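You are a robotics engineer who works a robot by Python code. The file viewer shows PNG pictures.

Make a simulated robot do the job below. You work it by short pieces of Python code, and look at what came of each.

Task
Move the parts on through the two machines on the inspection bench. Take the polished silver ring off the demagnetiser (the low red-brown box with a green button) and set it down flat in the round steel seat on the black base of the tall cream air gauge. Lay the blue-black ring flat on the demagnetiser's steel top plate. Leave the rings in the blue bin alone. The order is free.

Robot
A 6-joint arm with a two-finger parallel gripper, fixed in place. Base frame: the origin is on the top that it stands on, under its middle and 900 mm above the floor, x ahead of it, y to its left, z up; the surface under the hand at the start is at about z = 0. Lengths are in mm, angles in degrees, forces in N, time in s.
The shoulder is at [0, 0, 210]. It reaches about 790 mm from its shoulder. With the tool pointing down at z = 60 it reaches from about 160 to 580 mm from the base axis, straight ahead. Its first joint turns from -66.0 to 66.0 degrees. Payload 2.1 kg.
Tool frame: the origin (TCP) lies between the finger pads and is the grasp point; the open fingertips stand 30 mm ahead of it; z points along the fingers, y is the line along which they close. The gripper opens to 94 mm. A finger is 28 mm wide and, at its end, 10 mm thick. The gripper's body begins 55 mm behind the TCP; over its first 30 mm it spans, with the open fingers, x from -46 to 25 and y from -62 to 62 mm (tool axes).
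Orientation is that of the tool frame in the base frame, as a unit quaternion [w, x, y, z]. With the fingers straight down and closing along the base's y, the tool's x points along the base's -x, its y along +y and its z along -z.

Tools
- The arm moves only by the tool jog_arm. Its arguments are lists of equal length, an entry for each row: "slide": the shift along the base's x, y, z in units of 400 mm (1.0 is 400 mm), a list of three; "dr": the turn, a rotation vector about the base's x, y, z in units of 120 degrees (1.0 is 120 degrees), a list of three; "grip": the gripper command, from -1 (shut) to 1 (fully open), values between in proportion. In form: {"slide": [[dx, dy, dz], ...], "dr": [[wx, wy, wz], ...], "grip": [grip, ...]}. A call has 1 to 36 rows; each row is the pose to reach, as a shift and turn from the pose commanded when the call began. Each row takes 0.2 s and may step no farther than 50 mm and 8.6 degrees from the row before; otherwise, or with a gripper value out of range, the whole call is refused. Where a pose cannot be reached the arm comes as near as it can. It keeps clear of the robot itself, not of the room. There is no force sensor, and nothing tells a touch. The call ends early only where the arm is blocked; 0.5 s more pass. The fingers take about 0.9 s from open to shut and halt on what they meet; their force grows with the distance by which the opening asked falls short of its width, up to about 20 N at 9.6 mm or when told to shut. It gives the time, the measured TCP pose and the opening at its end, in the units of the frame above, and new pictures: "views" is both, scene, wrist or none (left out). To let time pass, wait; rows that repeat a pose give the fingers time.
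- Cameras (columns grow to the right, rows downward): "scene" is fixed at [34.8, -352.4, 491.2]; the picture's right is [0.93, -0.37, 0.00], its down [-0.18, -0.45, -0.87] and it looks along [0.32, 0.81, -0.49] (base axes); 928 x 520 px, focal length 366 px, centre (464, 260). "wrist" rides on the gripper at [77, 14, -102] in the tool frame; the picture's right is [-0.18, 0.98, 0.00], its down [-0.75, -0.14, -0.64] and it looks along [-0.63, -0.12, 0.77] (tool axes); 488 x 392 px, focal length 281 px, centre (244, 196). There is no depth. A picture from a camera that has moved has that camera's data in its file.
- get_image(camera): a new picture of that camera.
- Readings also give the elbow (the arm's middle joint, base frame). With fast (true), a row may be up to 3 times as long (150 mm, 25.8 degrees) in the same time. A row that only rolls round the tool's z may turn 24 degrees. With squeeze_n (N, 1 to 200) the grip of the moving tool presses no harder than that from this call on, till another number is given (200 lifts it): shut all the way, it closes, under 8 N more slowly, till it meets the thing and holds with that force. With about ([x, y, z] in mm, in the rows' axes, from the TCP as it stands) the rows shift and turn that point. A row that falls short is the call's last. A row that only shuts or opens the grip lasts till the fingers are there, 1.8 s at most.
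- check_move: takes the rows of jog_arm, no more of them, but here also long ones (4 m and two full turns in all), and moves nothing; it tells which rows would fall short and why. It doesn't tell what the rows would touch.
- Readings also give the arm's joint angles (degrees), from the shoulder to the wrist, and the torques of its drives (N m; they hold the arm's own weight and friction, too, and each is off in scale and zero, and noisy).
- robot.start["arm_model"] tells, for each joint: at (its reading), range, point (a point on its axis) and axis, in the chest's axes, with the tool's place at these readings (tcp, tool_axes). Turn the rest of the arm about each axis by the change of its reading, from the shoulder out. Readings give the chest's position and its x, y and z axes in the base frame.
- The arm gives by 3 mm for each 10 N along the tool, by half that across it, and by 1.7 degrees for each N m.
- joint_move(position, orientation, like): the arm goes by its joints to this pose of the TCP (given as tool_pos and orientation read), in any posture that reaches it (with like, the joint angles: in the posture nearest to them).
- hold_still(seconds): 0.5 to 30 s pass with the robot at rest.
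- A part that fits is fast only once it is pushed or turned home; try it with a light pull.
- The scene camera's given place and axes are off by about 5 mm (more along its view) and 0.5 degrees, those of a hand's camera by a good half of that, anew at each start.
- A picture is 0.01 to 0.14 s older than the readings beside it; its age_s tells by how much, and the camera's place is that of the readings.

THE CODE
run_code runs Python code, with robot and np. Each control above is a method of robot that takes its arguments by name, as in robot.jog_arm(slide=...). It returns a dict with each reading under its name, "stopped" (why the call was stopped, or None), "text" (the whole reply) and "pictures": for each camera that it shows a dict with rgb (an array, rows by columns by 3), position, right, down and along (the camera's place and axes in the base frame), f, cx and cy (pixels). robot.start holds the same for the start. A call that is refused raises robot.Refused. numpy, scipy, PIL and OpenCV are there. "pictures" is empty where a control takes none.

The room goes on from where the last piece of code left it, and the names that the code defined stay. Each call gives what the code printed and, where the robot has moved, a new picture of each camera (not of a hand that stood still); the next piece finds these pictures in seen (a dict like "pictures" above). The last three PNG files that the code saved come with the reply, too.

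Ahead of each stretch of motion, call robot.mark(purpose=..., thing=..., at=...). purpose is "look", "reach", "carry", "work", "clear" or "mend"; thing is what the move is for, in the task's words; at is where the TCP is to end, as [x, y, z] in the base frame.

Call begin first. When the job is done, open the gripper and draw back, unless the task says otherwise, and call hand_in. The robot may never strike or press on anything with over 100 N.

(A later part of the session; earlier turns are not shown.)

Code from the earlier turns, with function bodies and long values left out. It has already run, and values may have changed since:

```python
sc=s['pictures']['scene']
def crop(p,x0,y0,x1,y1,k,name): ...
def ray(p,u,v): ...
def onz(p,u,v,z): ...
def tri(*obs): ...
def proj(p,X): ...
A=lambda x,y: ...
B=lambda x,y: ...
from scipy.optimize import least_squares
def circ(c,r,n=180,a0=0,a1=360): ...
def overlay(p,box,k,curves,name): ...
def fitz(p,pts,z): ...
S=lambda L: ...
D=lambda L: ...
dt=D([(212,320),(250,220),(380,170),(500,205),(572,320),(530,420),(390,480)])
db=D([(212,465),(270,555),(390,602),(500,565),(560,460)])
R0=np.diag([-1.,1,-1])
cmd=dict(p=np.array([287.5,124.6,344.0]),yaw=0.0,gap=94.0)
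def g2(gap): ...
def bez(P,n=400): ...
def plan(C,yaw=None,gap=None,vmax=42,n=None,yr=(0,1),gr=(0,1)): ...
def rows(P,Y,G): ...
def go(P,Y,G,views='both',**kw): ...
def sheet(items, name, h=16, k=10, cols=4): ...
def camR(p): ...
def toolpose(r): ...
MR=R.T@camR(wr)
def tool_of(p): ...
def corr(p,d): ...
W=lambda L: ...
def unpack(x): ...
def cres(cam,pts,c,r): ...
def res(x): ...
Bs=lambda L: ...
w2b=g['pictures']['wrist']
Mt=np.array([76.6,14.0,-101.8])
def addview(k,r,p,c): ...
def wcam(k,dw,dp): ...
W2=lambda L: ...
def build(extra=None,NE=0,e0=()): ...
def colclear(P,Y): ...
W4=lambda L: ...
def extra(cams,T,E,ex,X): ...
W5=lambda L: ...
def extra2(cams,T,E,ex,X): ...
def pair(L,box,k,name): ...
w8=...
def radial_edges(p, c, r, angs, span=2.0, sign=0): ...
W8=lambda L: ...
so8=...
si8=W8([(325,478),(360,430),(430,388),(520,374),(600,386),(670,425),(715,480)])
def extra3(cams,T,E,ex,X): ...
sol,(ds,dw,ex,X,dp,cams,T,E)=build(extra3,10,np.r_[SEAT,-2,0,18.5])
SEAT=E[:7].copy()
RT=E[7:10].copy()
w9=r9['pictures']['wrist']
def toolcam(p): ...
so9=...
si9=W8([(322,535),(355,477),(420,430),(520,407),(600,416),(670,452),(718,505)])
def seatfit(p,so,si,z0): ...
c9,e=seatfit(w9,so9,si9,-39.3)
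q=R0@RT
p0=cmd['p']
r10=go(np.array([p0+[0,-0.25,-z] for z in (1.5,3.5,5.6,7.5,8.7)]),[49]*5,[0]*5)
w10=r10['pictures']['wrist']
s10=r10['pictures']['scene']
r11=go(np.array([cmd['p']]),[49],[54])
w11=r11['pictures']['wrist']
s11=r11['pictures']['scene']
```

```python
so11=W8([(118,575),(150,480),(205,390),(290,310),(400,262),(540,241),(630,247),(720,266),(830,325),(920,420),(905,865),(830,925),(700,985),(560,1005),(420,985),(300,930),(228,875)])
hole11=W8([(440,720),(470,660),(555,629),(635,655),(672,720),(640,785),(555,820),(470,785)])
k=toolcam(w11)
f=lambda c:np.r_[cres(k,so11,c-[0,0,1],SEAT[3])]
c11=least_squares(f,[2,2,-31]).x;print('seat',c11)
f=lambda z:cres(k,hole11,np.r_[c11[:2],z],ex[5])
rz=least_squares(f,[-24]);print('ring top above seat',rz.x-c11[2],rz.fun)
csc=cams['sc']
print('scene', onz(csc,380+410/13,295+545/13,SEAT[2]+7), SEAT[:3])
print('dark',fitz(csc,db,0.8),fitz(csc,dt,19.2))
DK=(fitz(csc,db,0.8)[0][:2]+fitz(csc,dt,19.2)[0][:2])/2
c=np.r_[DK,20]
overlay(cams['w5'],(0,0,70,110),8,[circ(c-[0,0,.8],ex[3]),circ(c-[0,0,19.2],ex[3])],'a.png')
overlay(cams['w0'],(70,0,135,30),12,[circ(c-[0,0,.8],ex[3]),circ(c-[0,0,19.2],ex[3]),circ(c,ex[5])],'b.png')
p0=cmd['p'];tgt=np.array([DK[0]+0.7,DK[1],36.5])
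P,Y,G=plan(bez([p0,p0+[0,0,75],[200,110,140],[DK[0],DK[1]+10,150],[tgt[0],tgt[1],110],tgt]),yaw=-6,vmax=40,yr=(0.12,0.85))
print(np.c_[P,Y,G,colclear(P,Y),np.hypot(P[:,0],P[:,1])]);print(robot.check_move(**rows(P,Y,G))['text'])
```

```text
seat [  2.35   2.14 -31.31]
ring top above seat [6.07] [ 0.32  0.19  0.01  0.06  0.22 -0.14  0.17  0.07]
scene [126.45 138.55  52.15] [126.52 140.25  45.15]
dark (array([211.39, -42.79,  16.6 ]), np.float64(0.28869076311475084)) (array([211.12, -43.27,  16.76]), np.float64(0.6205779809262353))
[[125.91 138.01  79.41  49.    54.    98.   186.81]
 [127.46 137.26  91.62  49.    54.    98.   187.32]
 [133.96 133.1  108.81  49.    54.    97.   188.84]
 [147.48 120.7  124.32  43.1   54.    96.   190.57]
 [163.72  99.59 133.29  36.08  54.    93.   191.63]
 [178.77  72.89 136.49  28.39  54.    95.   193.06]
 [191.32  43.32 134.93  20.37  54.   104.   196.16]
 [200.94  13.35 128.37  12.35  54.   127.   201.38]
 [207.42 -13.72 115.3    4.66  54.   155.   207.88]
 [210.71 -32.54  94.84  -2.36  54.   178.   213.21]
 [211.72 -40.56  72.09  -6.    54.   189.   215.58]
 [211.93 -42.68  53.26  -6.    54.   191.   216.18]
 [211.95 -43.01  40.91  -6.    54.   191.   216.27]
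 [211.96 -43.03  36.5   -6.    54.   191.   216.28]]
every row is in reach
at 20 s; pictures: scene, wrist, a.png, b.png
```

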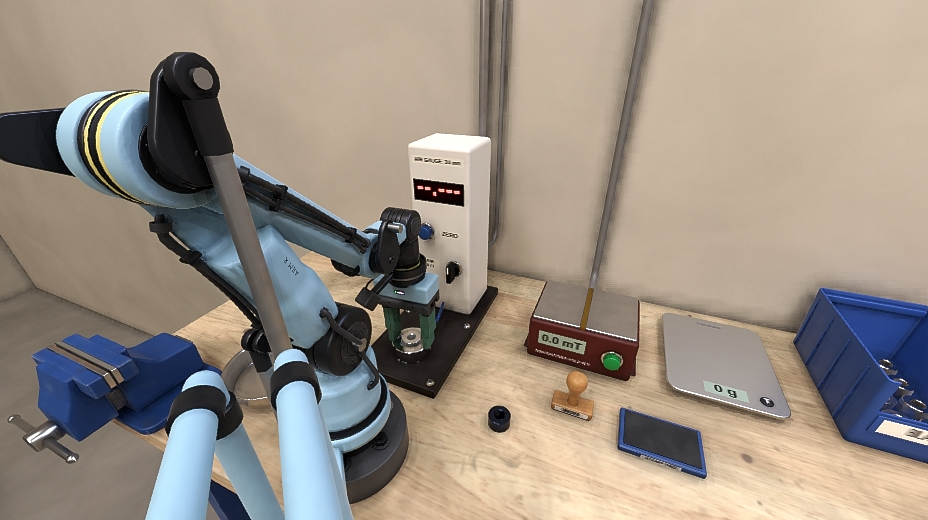

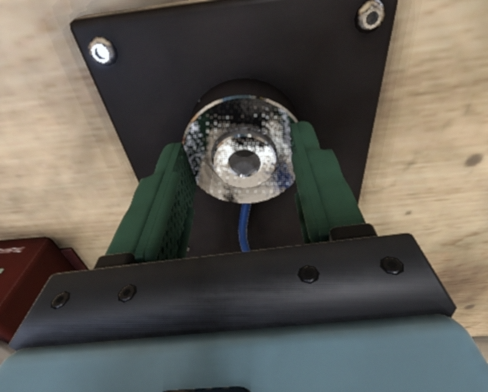

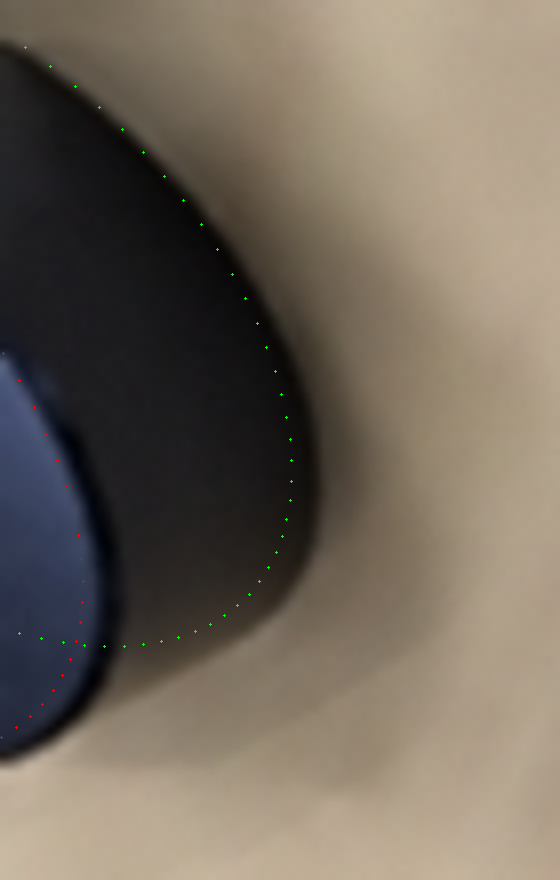

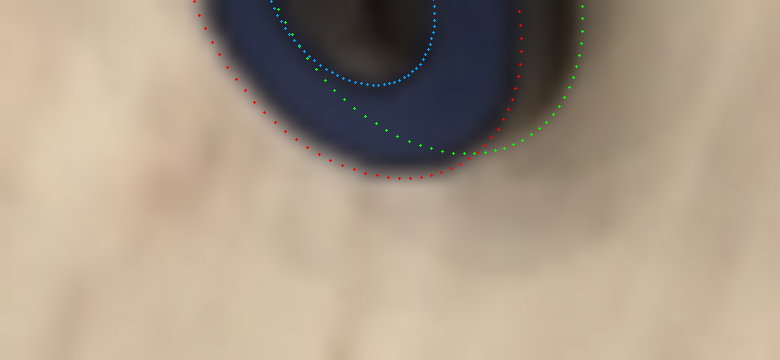

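```python
p0=cmd['p'];tgt=np.array([212.3,-42.3,35.2])
P,Y,G=plan(bez([p0,p0+[0,0,65],[200,110,115],[212,-32,120],[tgt[0],tgt[1],95],tgt]),yaw=-6,vmax=40,yr=(0.12,0.85))
print(np.c_[P,Y]);ck=robot.check_move(**rows(P,Y,G))['text'];print(ck)
if 'every row' in ck:
    robot.mark(purpose='reach',thing='blue-black ring',at=tgt.tolist())
    r12=go(P,Y,G)
    w12=r12['pictures']['wrist'];s12=r12['pictures']['scene']
    crop(w12,170,90,330,220,7,'a.png');crop(s12,380,130,560,450,3,'b.png')
```

```text
[[125.92 138.    79.02  49.  ]
 [127.74 137.12  90.06  49.  ]
 [135.52 131.93 104.34  49.  ]
 [149.73 118.32 113.92  43.1 ]
 [164.99  97.99 117.42  36.08]
 [178.81  73.52 117.17  28.39]
 [190.48  46.76 114.29  20.37]
 [199.72  19.46 108.88  12.35]
 [206.42  -6.37 100.1    4.66]
 [210.46 -27.41  86.12  -2.36]
 [211.99 -38.7   67.42  -6.  ]
 [212.27 -41.81  50.46  -6.  ]
 [212.3  -42.28  39.22  -6.  ]
 [212.3  -42.3   35.2   -6.  ]]
every row is in reach
t: 22.8
tool_pos: [213.2, -43.8, 34.5]
orientation: [-0.001, 0.052, 0.999, 0.0]
finger_gap: 54.1
joint angles: [11.5, 4.0, 0.0, 156.3, 0.0, 90.1, -5.7]
joint torques: [-0.57, -3.22, 0.25, -3.37, -0.03, -0.04, 0.09]
elbow: [18.2, -3.4, 460.7]
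joints allow a turn about the tool's z of: [170.0, -160.0]
chest position: [-0.1, 0.3, 210.9]
chest axes: [[1.0, 0.0, 0.0], [0.0, 1.0, 0.0], [0.0, 0.0, 1.0]]
at 23 s; pictures: scene, wrist, a.png, b.png
```

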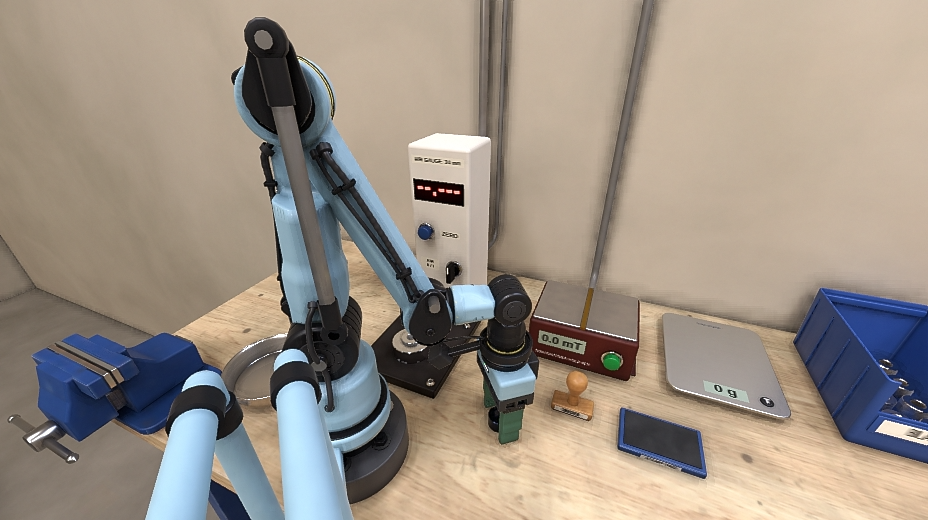

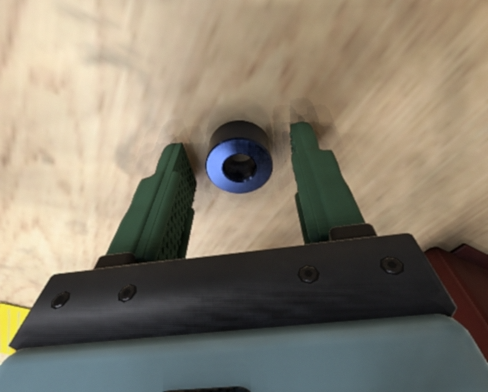

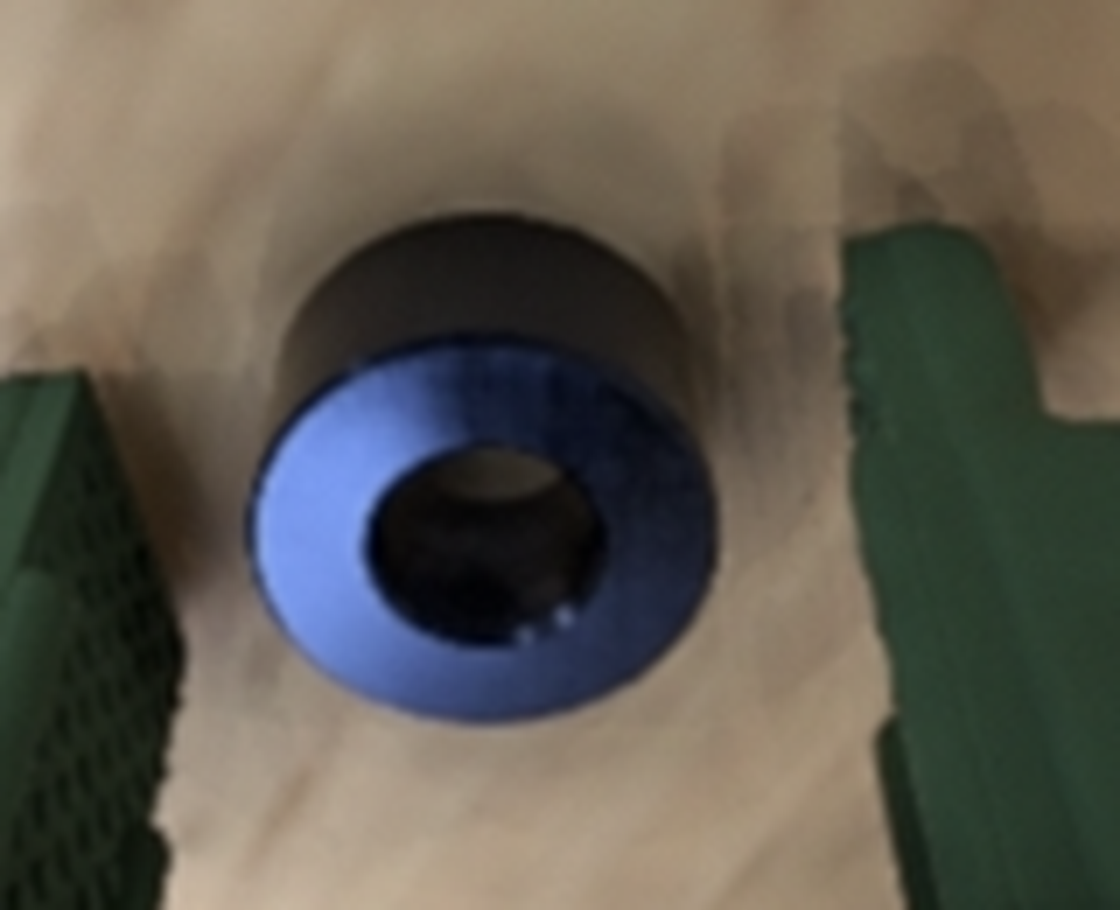

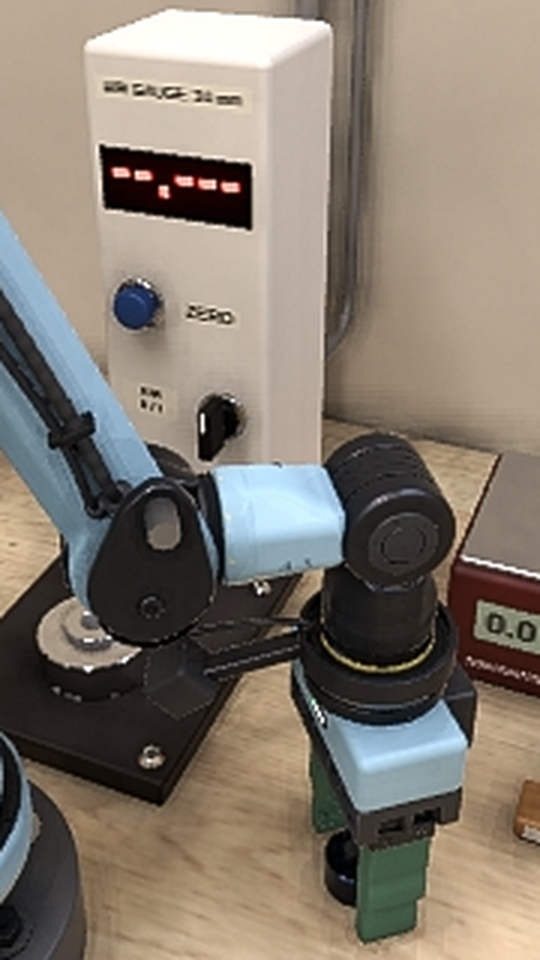

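```python
robot.mark(purpose='reach',thing='blue-black ring',at=cmd['p'].round(1).tolist())
r13=go(np.array([cmd['p']]*2),[cmd['yaw']]*2,[0.0]*2)
w13=r13['pictures']['wrist']
k=toolcam(w12)
o12=W5([(245,530),(270,440),(350,368),(485,331),(600,358),(690,440),(720,535),(695,615),(620,688),(485,723),(370,700),(280,620)])
h12=W5([(362,545),(395,478),(487,443),(575,472),(610,545),(575,612),(487,648),(395,615)])
b12=W5([(305,305),(380,240),(485,211),(590,238),(665,305)])
f=lambda c:np.r_[cres(k,o12,c-[0,0,.8],ex[3]),cres(k,h12,c,ex[5]),cres(k,b12,c-[0,0,19.2],ex[3])]
rr_=least_squares(f,[0,0,-15]);print(rr_.x,np.abs(rr_.fun).max())
print('plate',np.mean([X[n] for n in ('FL','FR','BR','BL')],0),X['ring'],T['w2'][0])
for z in (60,100,200): print('pipe',onz(cams['w0'],310,235,z),proj(csc,onz(cams['w0'],310,235,z)))
pair([w12,w13],(195,110,290,205),7,'a.png')
```

```text
t: 23.7
tool_pos: [213.2, -43.7, 34.5]
orientation: [-0.001, 0.052, 0.999, 0.0]
finger_gap: 33.3
joint angles: [11.5, 4.0, 0.0, 156.3, 0.0, 90.1, -5.7]
joint torques: [-0.34, -3.03, 0.3, -3.32, 0.02, -0.08, 0.02]
elbow: [18.2, -3.4, 460.7]
joints allow a turn about the tool's z of: [170.0, -160.0]
chest position: [-0.1, 0.3, 210.9]
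chest axes: [[1.0, 0.0, 0.0], [0.0, 1.0, 0.0], [0.0, 0.0, 1.0]]
[ -0.53  -0.06 -17.33] 0.6584975887566831
plate [435.79  55.19  88.86] [408.64  44.32 109.26] [409.79  45.89 132.2 ]
pipe [647.77 193.36  60.  ] [621.3  263.74]
pipe [601.95 187.99 100.  ] [610.53 253.21]
pipe [487.38 174.57 200.  ] [578.6  221.99]
at 24 s; pictures: scene, wrist, a.png
```

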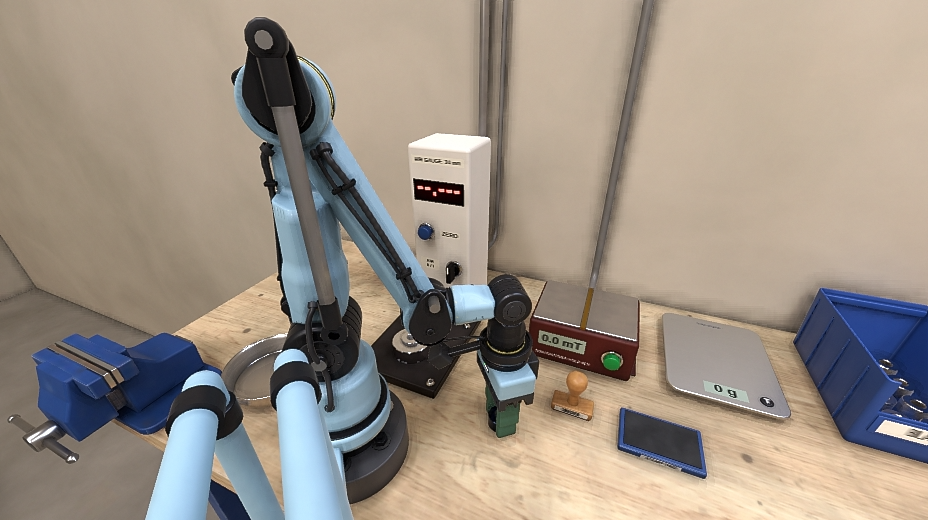

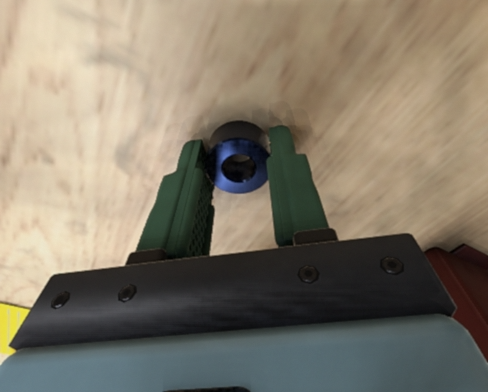

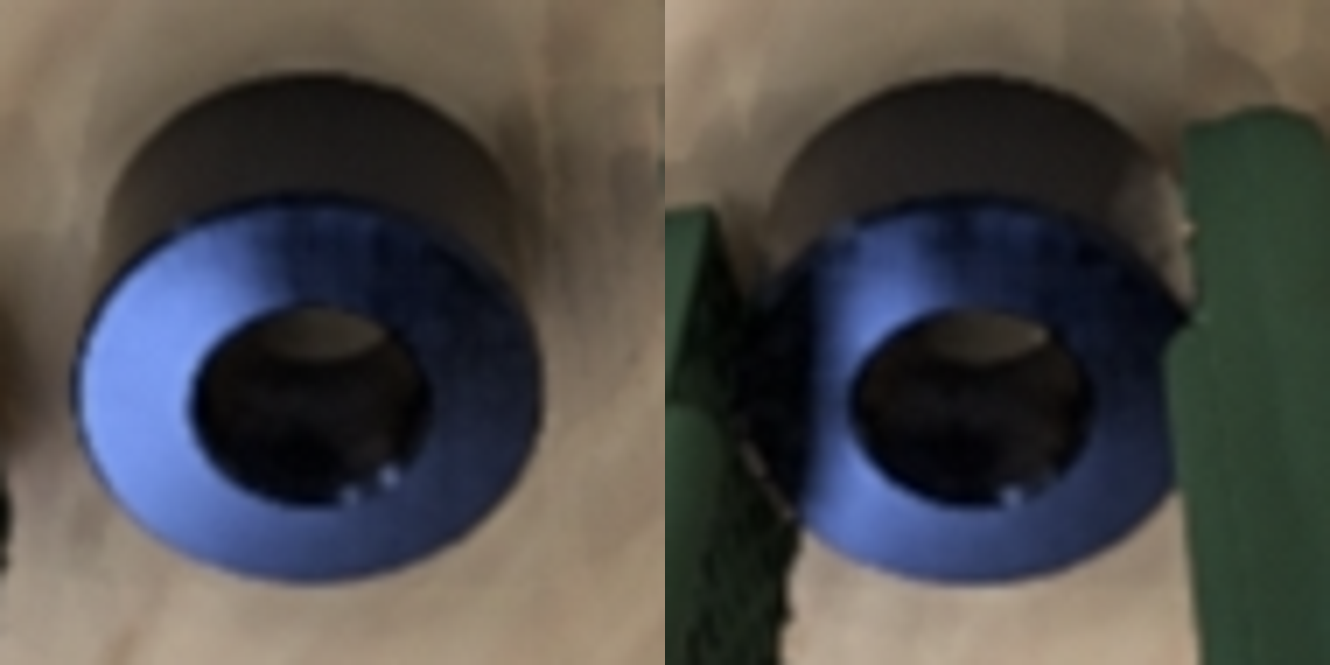

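```python
p0=cmd['p'];tgt=np.array([432.,53,125.2])
C=bez([p0,p0+[0,0,120],[270,-10,185],[420,48,185],[432,53,175],tgt+[0,0,5]])
P,Y,G=plan(C,yaw=6,vmax=28,yr=(0.15,0.85))
P=np.r_[P[:-1],[tgt+[0,0,3.5],tgt+[0,0,1.2],tgt]];Y=np.r_[Y[:-1],6,6,6];G=np.zeros(len(P))
print(np.c_[P,Y,(P[:,0]+P[:,1]-400)/1.414]);ck=robot.check_move(**rows(P,Y,G))['text'];print(ck)
if 'every row' in ck:
    robot.mark(purpose='carry',thing='blue-black ring',at=tgt.tolist())
    r14=go(P,Y,G)
    w14=r14['pictures']['wrist'];s14=r14['pictures']['scene']
    pair([w13,w14],(195,105,290,205),7,'a.png');crop(s14,550,260,630,340,11,'b.png')
```

```text
[[ 212.31  -42.29   37.97   -6.   -162.64]
 [ 212.5   -42.19   45.89   -6.   -162.44]
 [ 213.29  -41.76   58.31   -6.   -161.58]
 [ 215.49  -40.61   74.51   -6.   -159.2 ]
 [ 220.34  -38.14   93.45   -5.63 -154.03]
 [ 229.38  -33.7   113.46   -4.52 -144.49]
 [ 243.66  -26.93  132.19   -3.31 -129.61]
 [ 262.7   -18.2   147.63   -2.01 -109.97]
 [ 284.96   -8.27  159.14   -0.68  -87.21]
 [ 308.88    2.14  167.07    0.68  -62.92]
 [ 333.28   12.55  171.95    2.01  -38.3 ]
 [ 357.24   22.6   174.19    3.31  -14.26]
 [ 379.93   31.97  173.92    4.52    8.41]
 [ 400.51   40.35  170.88    5.63   28.9 ]
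 [ 417.63   47.25  164.15    6.     45.88]
 [ 428.3    51.52  152.77    6.     56.44]
 [ 431.52   52.8   140.87    6.     59.63]
 [ 431.98   52.99  132.97    6.     60.09]
 [ 432.     53.    128.7     6.     60.11]
 [ 432.     53.    126.4     6.     60.11]
 [ 432.     53.    125.2     6.     60.11]]
every row is in reach
t: 28.3
tool_pos: [432.2, 52.7, 125.8]
orientation: [0.001, -0.051, 0.999, 0.002]
finger_gap: 33.3
joint angles: [-6.8, 26.5, 0.0, 116.7, 0.2, 89.9, 0.9]
joint torques: [-0.32, -8.83, 0.32, -6.26, 0.04, -0.05, 0.06]
elbow: [112.9, 12.5, 436.3]
joints allow a turn about the tool's z of: [170.0, -170.0]
chest position: [-0.1, 0.3, 210.9]
chest axes: [[1.0, 0.0, 0.0], [0.0, 1.0, 0.0], [0.0, 0.0, 1.0]]
at 28 s; pictures: scene, wrist, a.png, b.png
```

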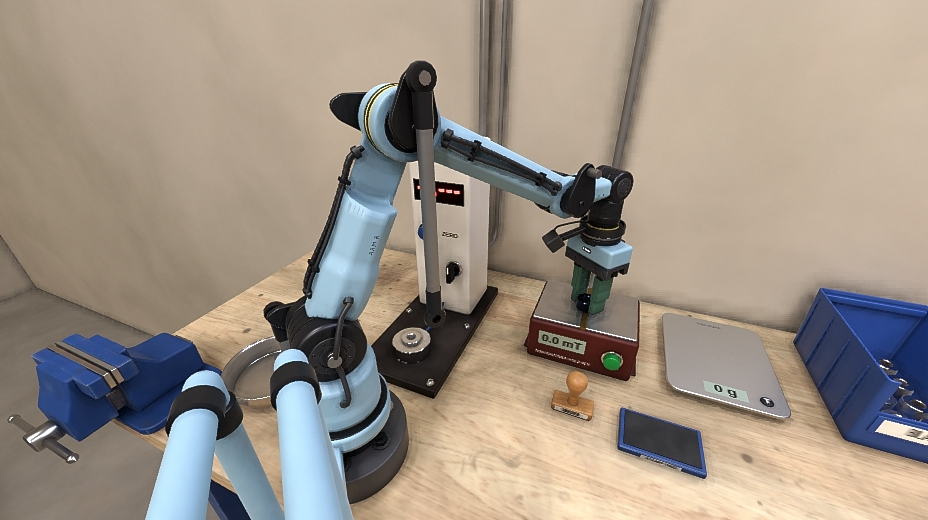

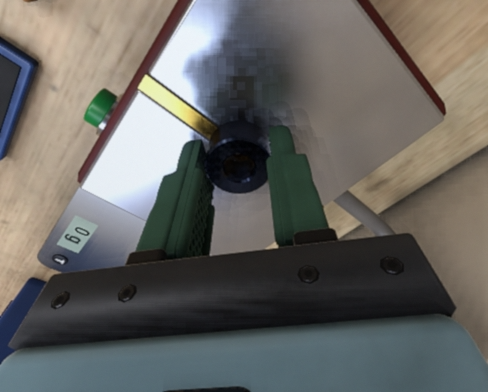

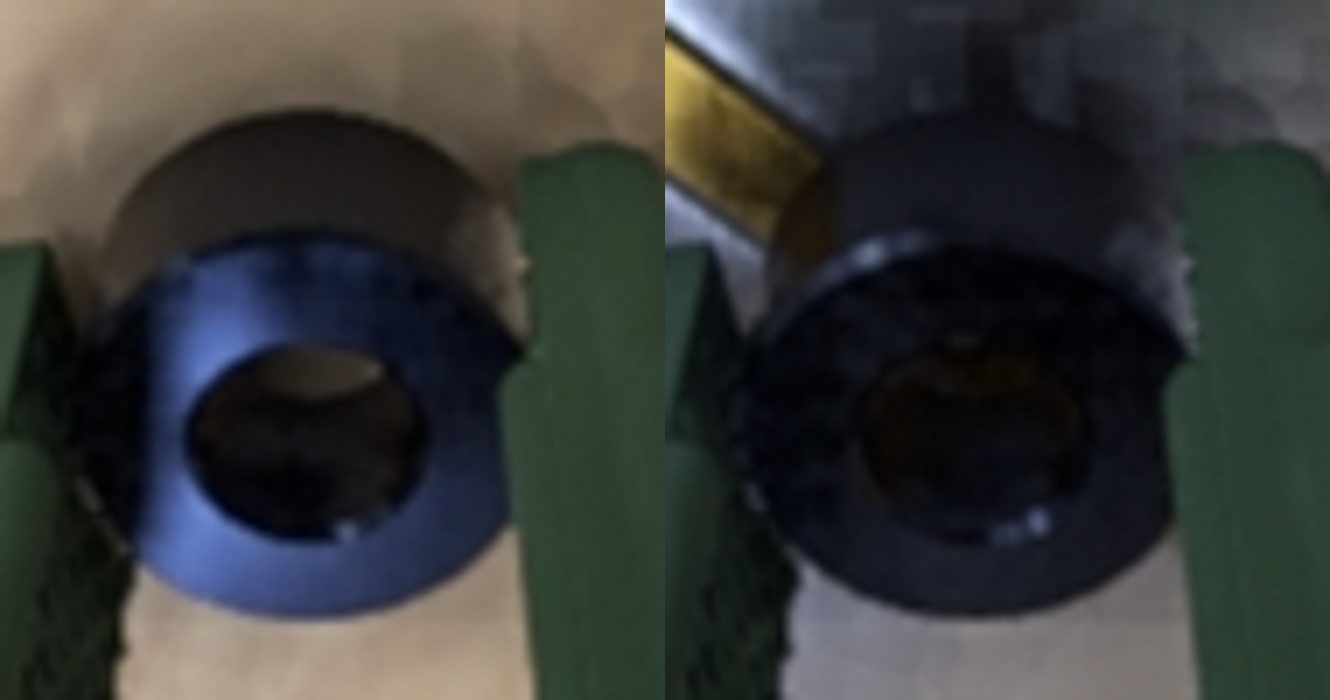

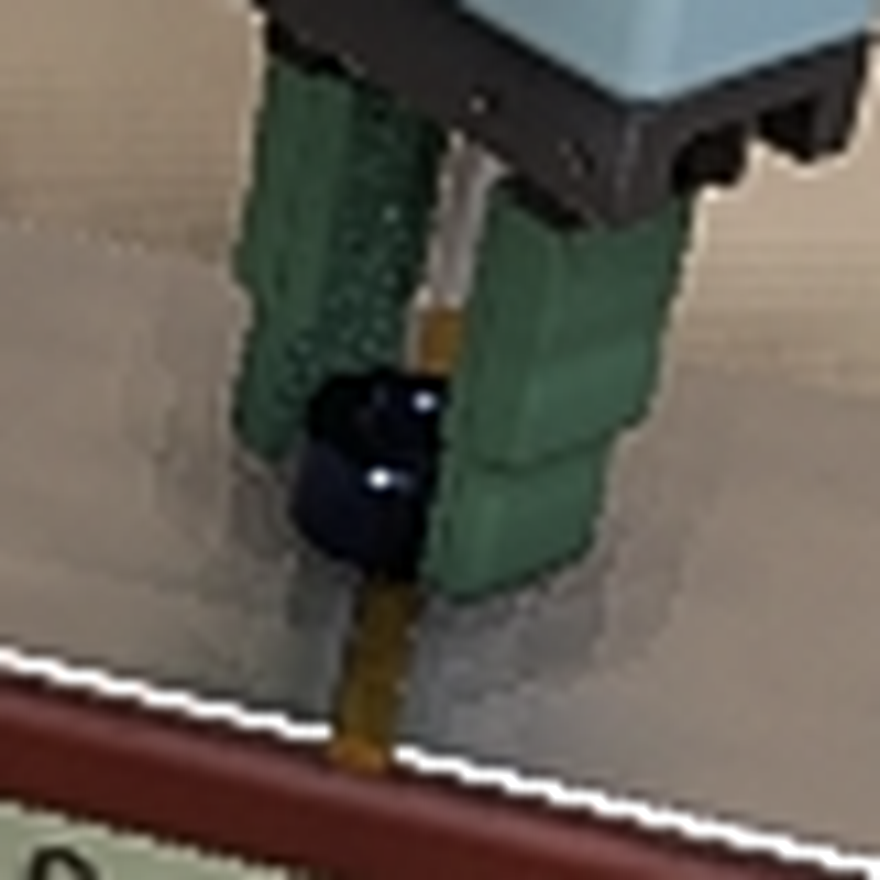

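```python
p0=cmd['p'];robot.mark(purpose='carry',thing='blue-black ring',at=(p0-[0,0,1.5]).tolist())
r15=go(np.array([p0-[0,0,1.5]]),[6],[0])
w15=r15['pictures']['wrist'];s15=r15['pictures']['scene']
pair([w14,w15],(195,105,290,205),7,'a.png');pair([s14,s15],(530,270,630,365),7,'b.png')
```

```text
t: 28.7
tool_pos: [432.2, 52.2, 124.7]
orientation: [0.001, -0.051, 0.999, 0.001]
finger_gap: 33.3
joint angles: [-6.8, 26.6, 0.0, 116.9, 0.1, 89.9, 0.9]
joint torques: [-0.43, -8.81, 0.17, -6.75, -0.09, 0.04, 0.08]
elbow: [112.9, 12.5, 436.3]
joints allow a turn about the tool's z of: [170.0, -170.0]
chest position: [-0.1, 0.3, 210.9]
chest axes: [[1.0, 0.0, 0.0], [0.0, 1.0, 0.0], [0.0, 0.0, 1.0]]
at 29 s; pictures: scene, wrist, a.png, b.png
```

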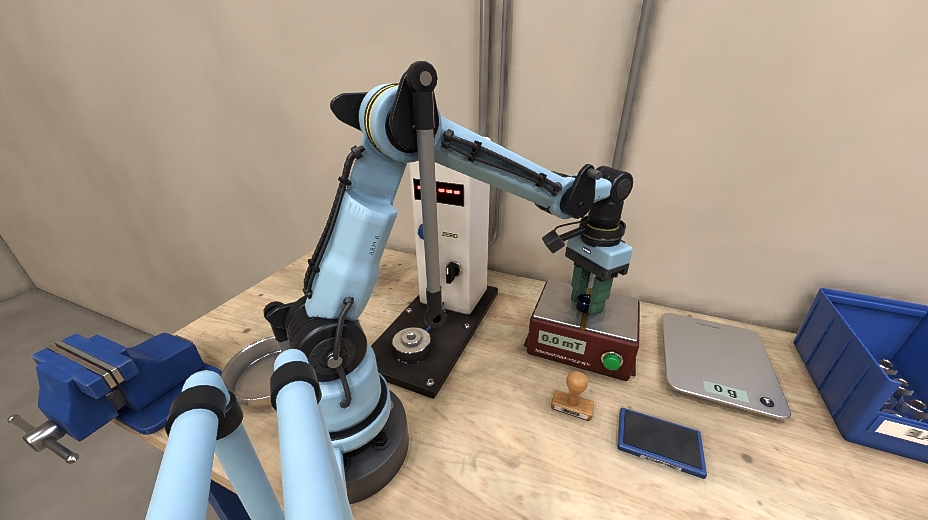

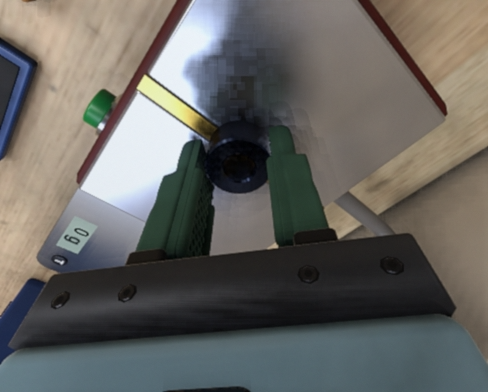

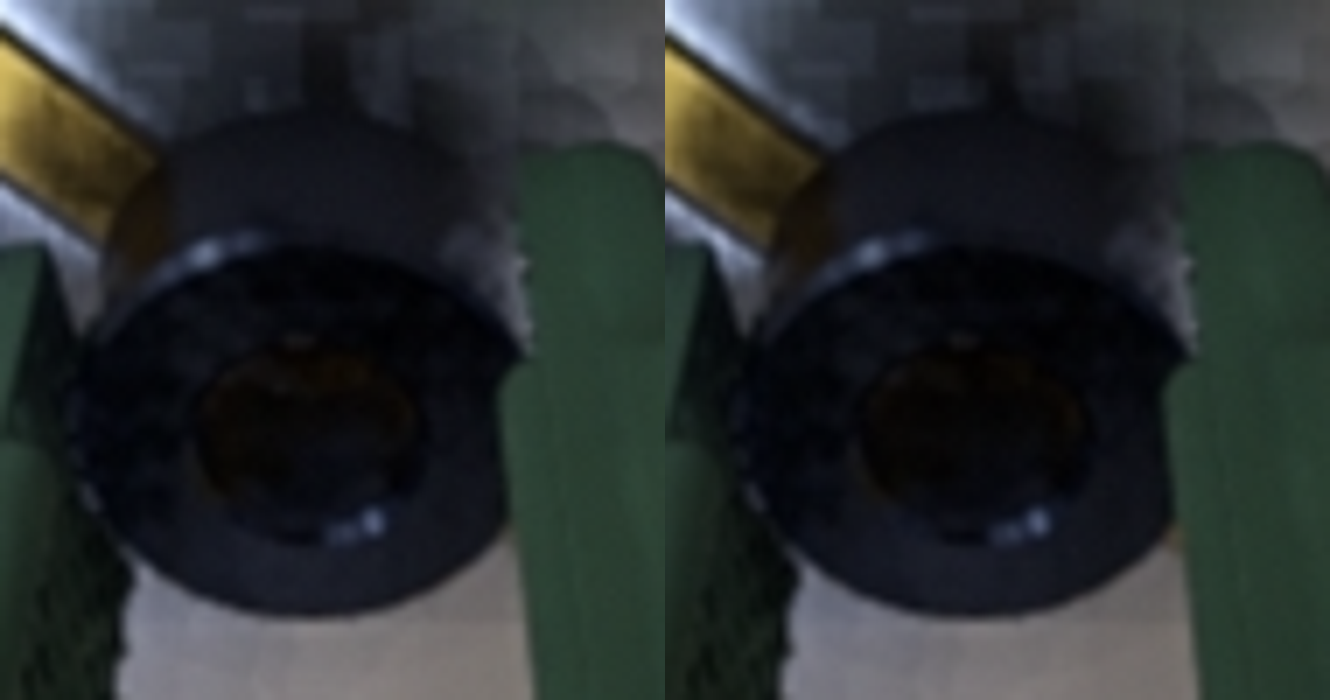

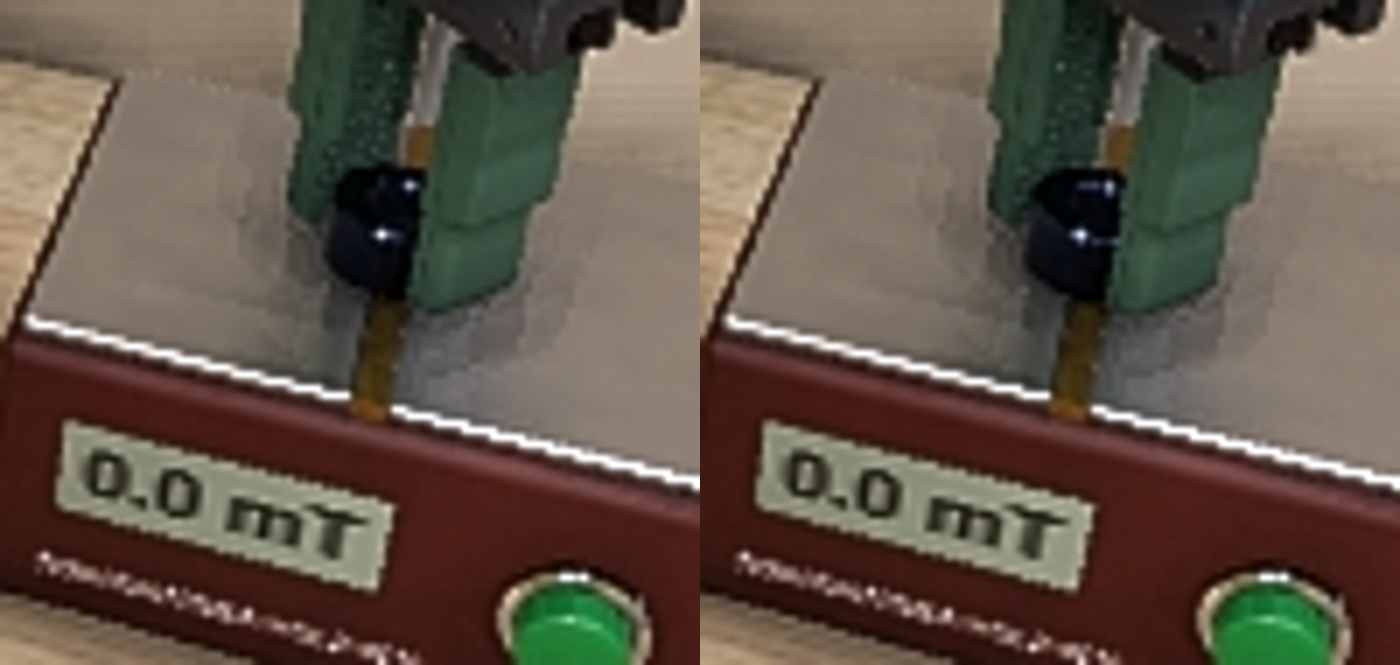

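```python
addview('w15',r15,w15,cmd['p']);c15,t15,R15=wcam('w15',dw,np.zeros(6))
it=[(w15,*proj(c15,X[n]),n) for n in ('strF','BL','FR')]+[(w2b,*proj(cams['w2'],X[n]),n) for n in ('strF','BL','FR')]
sheet(it,'a.png',cols=3)
for n in ('strF','BL','FR'): print(n,proj(c15,X[n]),proj(c15,X[n]-[0,0,1])-proj(c15,X[n]))
print(t15)
```

```text
w15 [431.59  52.35 124.25] [430.17  51.19 124.9 ] [432.2, 52.2, 124.7] [432.   53.  123.7]
strF [139.01  80.55] [ 0.61 -0.7 ]
BL [446.14 119.18] [-1.08 -0.85]
FR [ 77.49 188.14] [ 0.74 -1.01]
[431.59  52.35 124.25]
at 29 s; pictures: a.png
```

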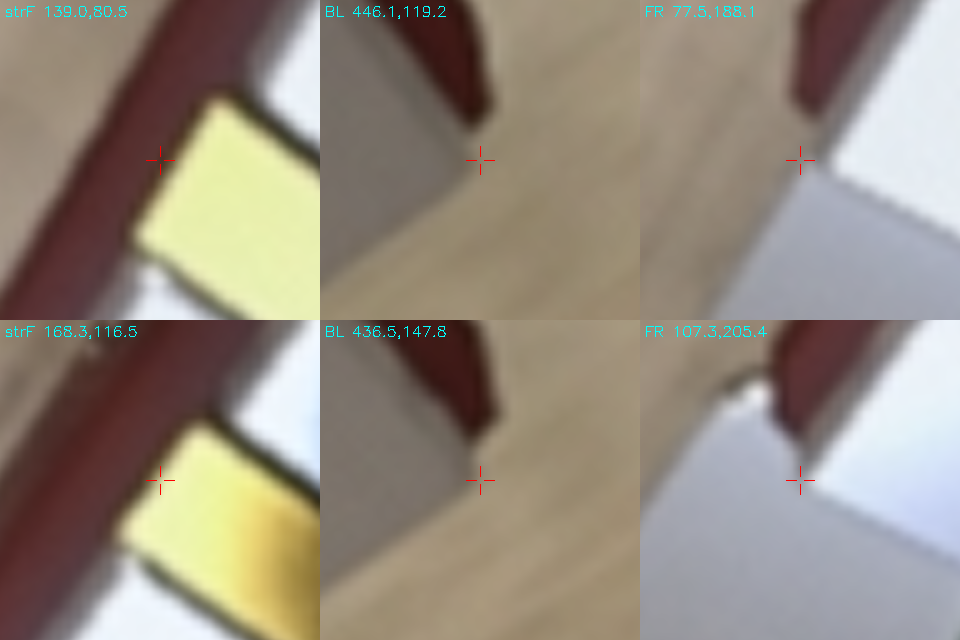

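```python
p0=cmd['p'];tgt=np.array([385,40,255.])
robot.mark(purpose='clear',thing='blue-black ring',at=tgt.tolist())
r16=go(np.array([p0]),[6],[94],views='none')
r17=go(*plan(bez([p0,p0+[0,0,70],p0+[-10,-3,100],tgt]),vmax=40))
w17=r17['pictures']['wrist'];s17=r17['pictures']['scene']
crop(s17,360,250,660,450,4,'a.png');pair([sc,s17],(400,130,500,300),5,'b.png');crop(w17,160,40,340,200,6,'c.png')
```

```text
t: 29.8
tool_pos: [432.3, 52.2, 124.7]
orientation: [0.0, -0.051, 0.999, 0.001]
finger_gap: 93.5
joint angles: [-6.8, 26.6, 0.0, 116.9, 0.1, 90.0, 0.9]
joint torques: [-0.33, -9.1, 0.32, -6.21, 0.02, -0.05, 0.06]
elbow: [109.4, 14.8, 432.4]
joints allow a turn about the tool's z of: [170.0, -170.0]
chest position: [-0.1, 0.3, 210.9]
chest axes: [[1.0, 0.0, 0.0], [0.0, 1.0, 0.0], [0.0, 0.0, 1.0]]
t: 31.5
tool_pos: [387.7, 39.7, 255.5]
orientation: [0.001, -0.051, 0.999, 0.001]
finger_gap: 93.5
joint angles: [-5.8, 9.0, 0.0, 91.1, 0.1, 89.9, -0.2]
joint torques: [-0.31, -7.24, 0.29, -6.73, 0.0, 0.04, 0.05]
elbow: [41.1, 2.4, 455.7]
joints allow a turn about the tool's z of: [170.0, -170.0]
chest position: [-0.1, 0.3, 210.9]
chest axes: [[1.0, 0.0, 0.0], [0.0, 1.0, 0.0], [0.0, 0.0, 1.0]]
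at 31 s; pictures: scene, wrist, a.png, b.png, c.png
```

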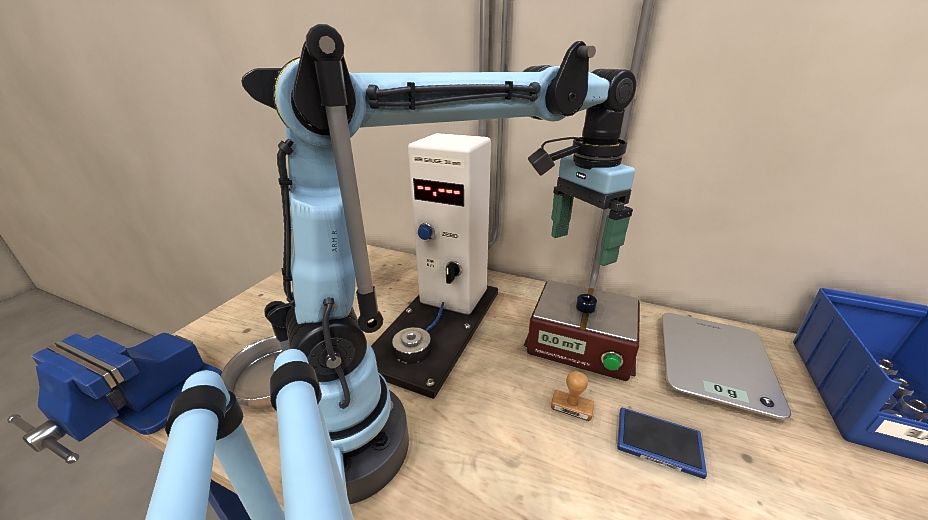

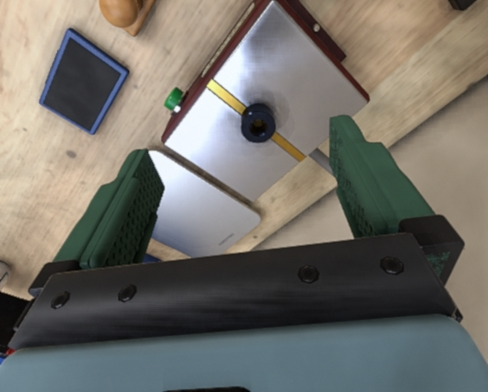

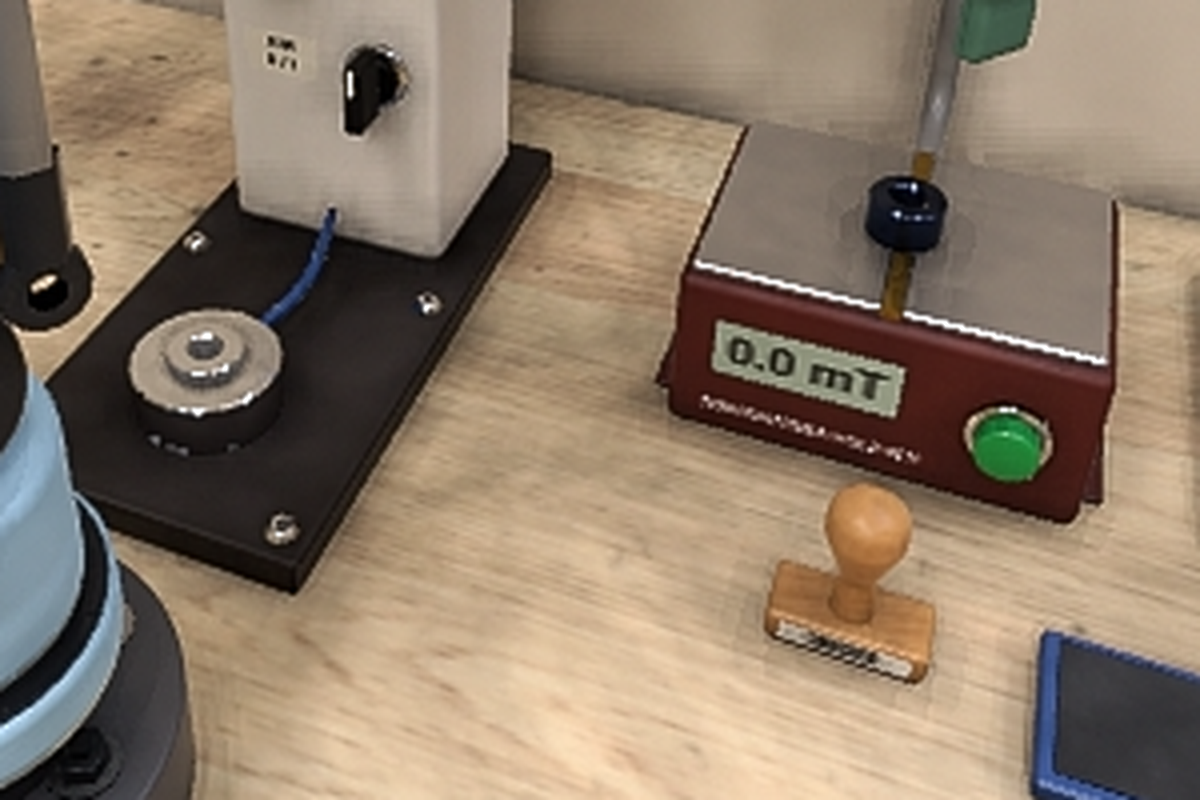

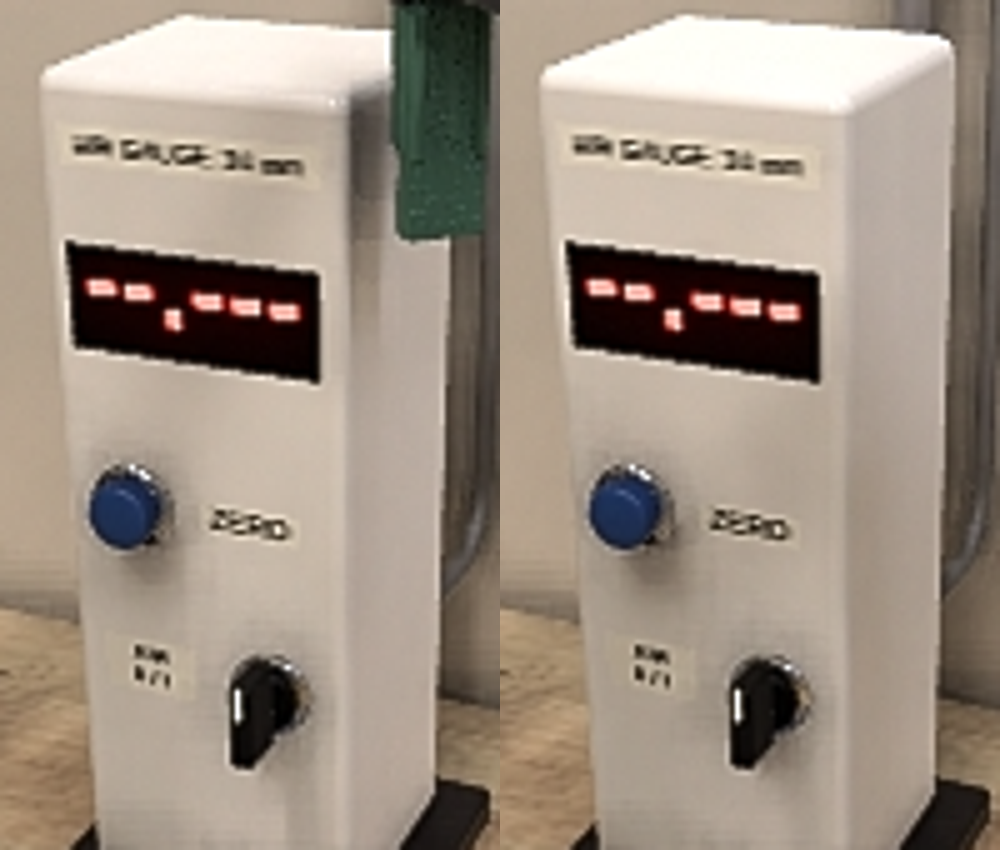

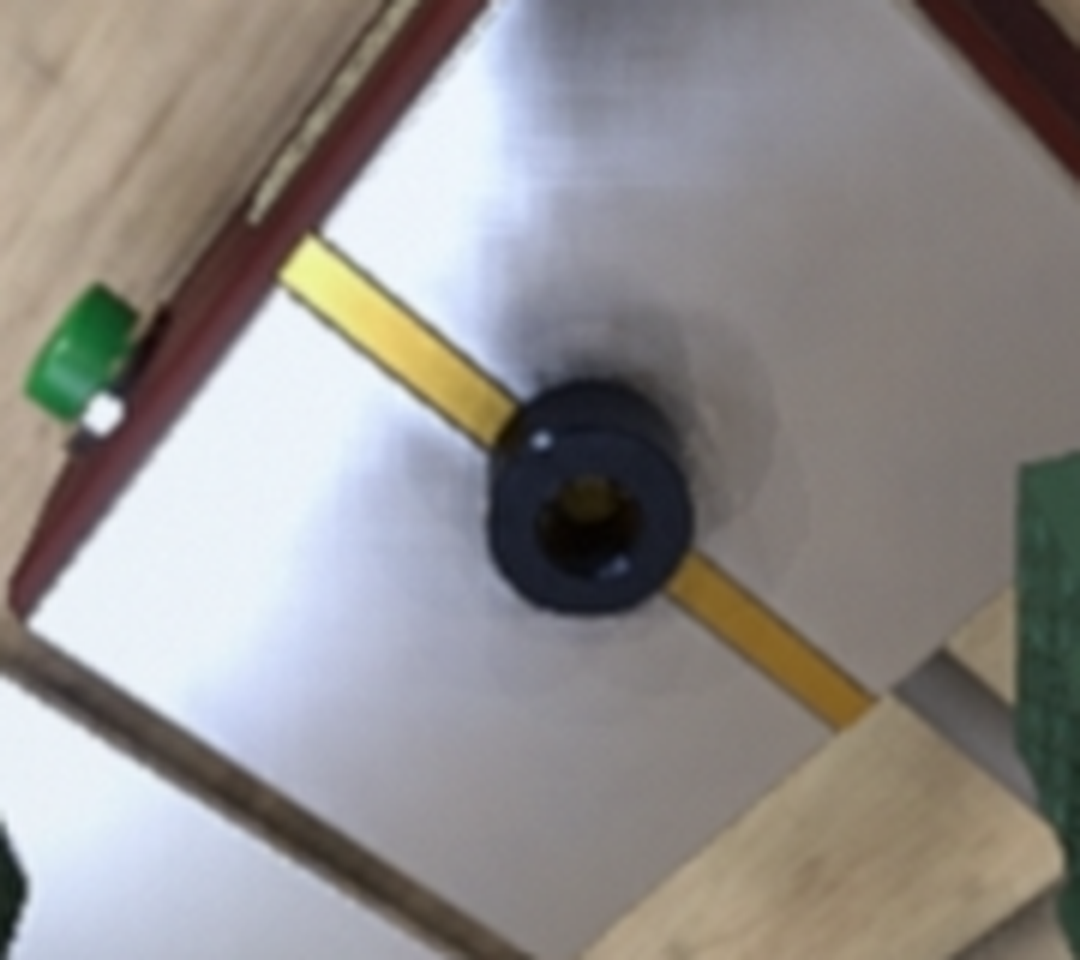

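Request:
hand_in()

```text
Handed in.
```

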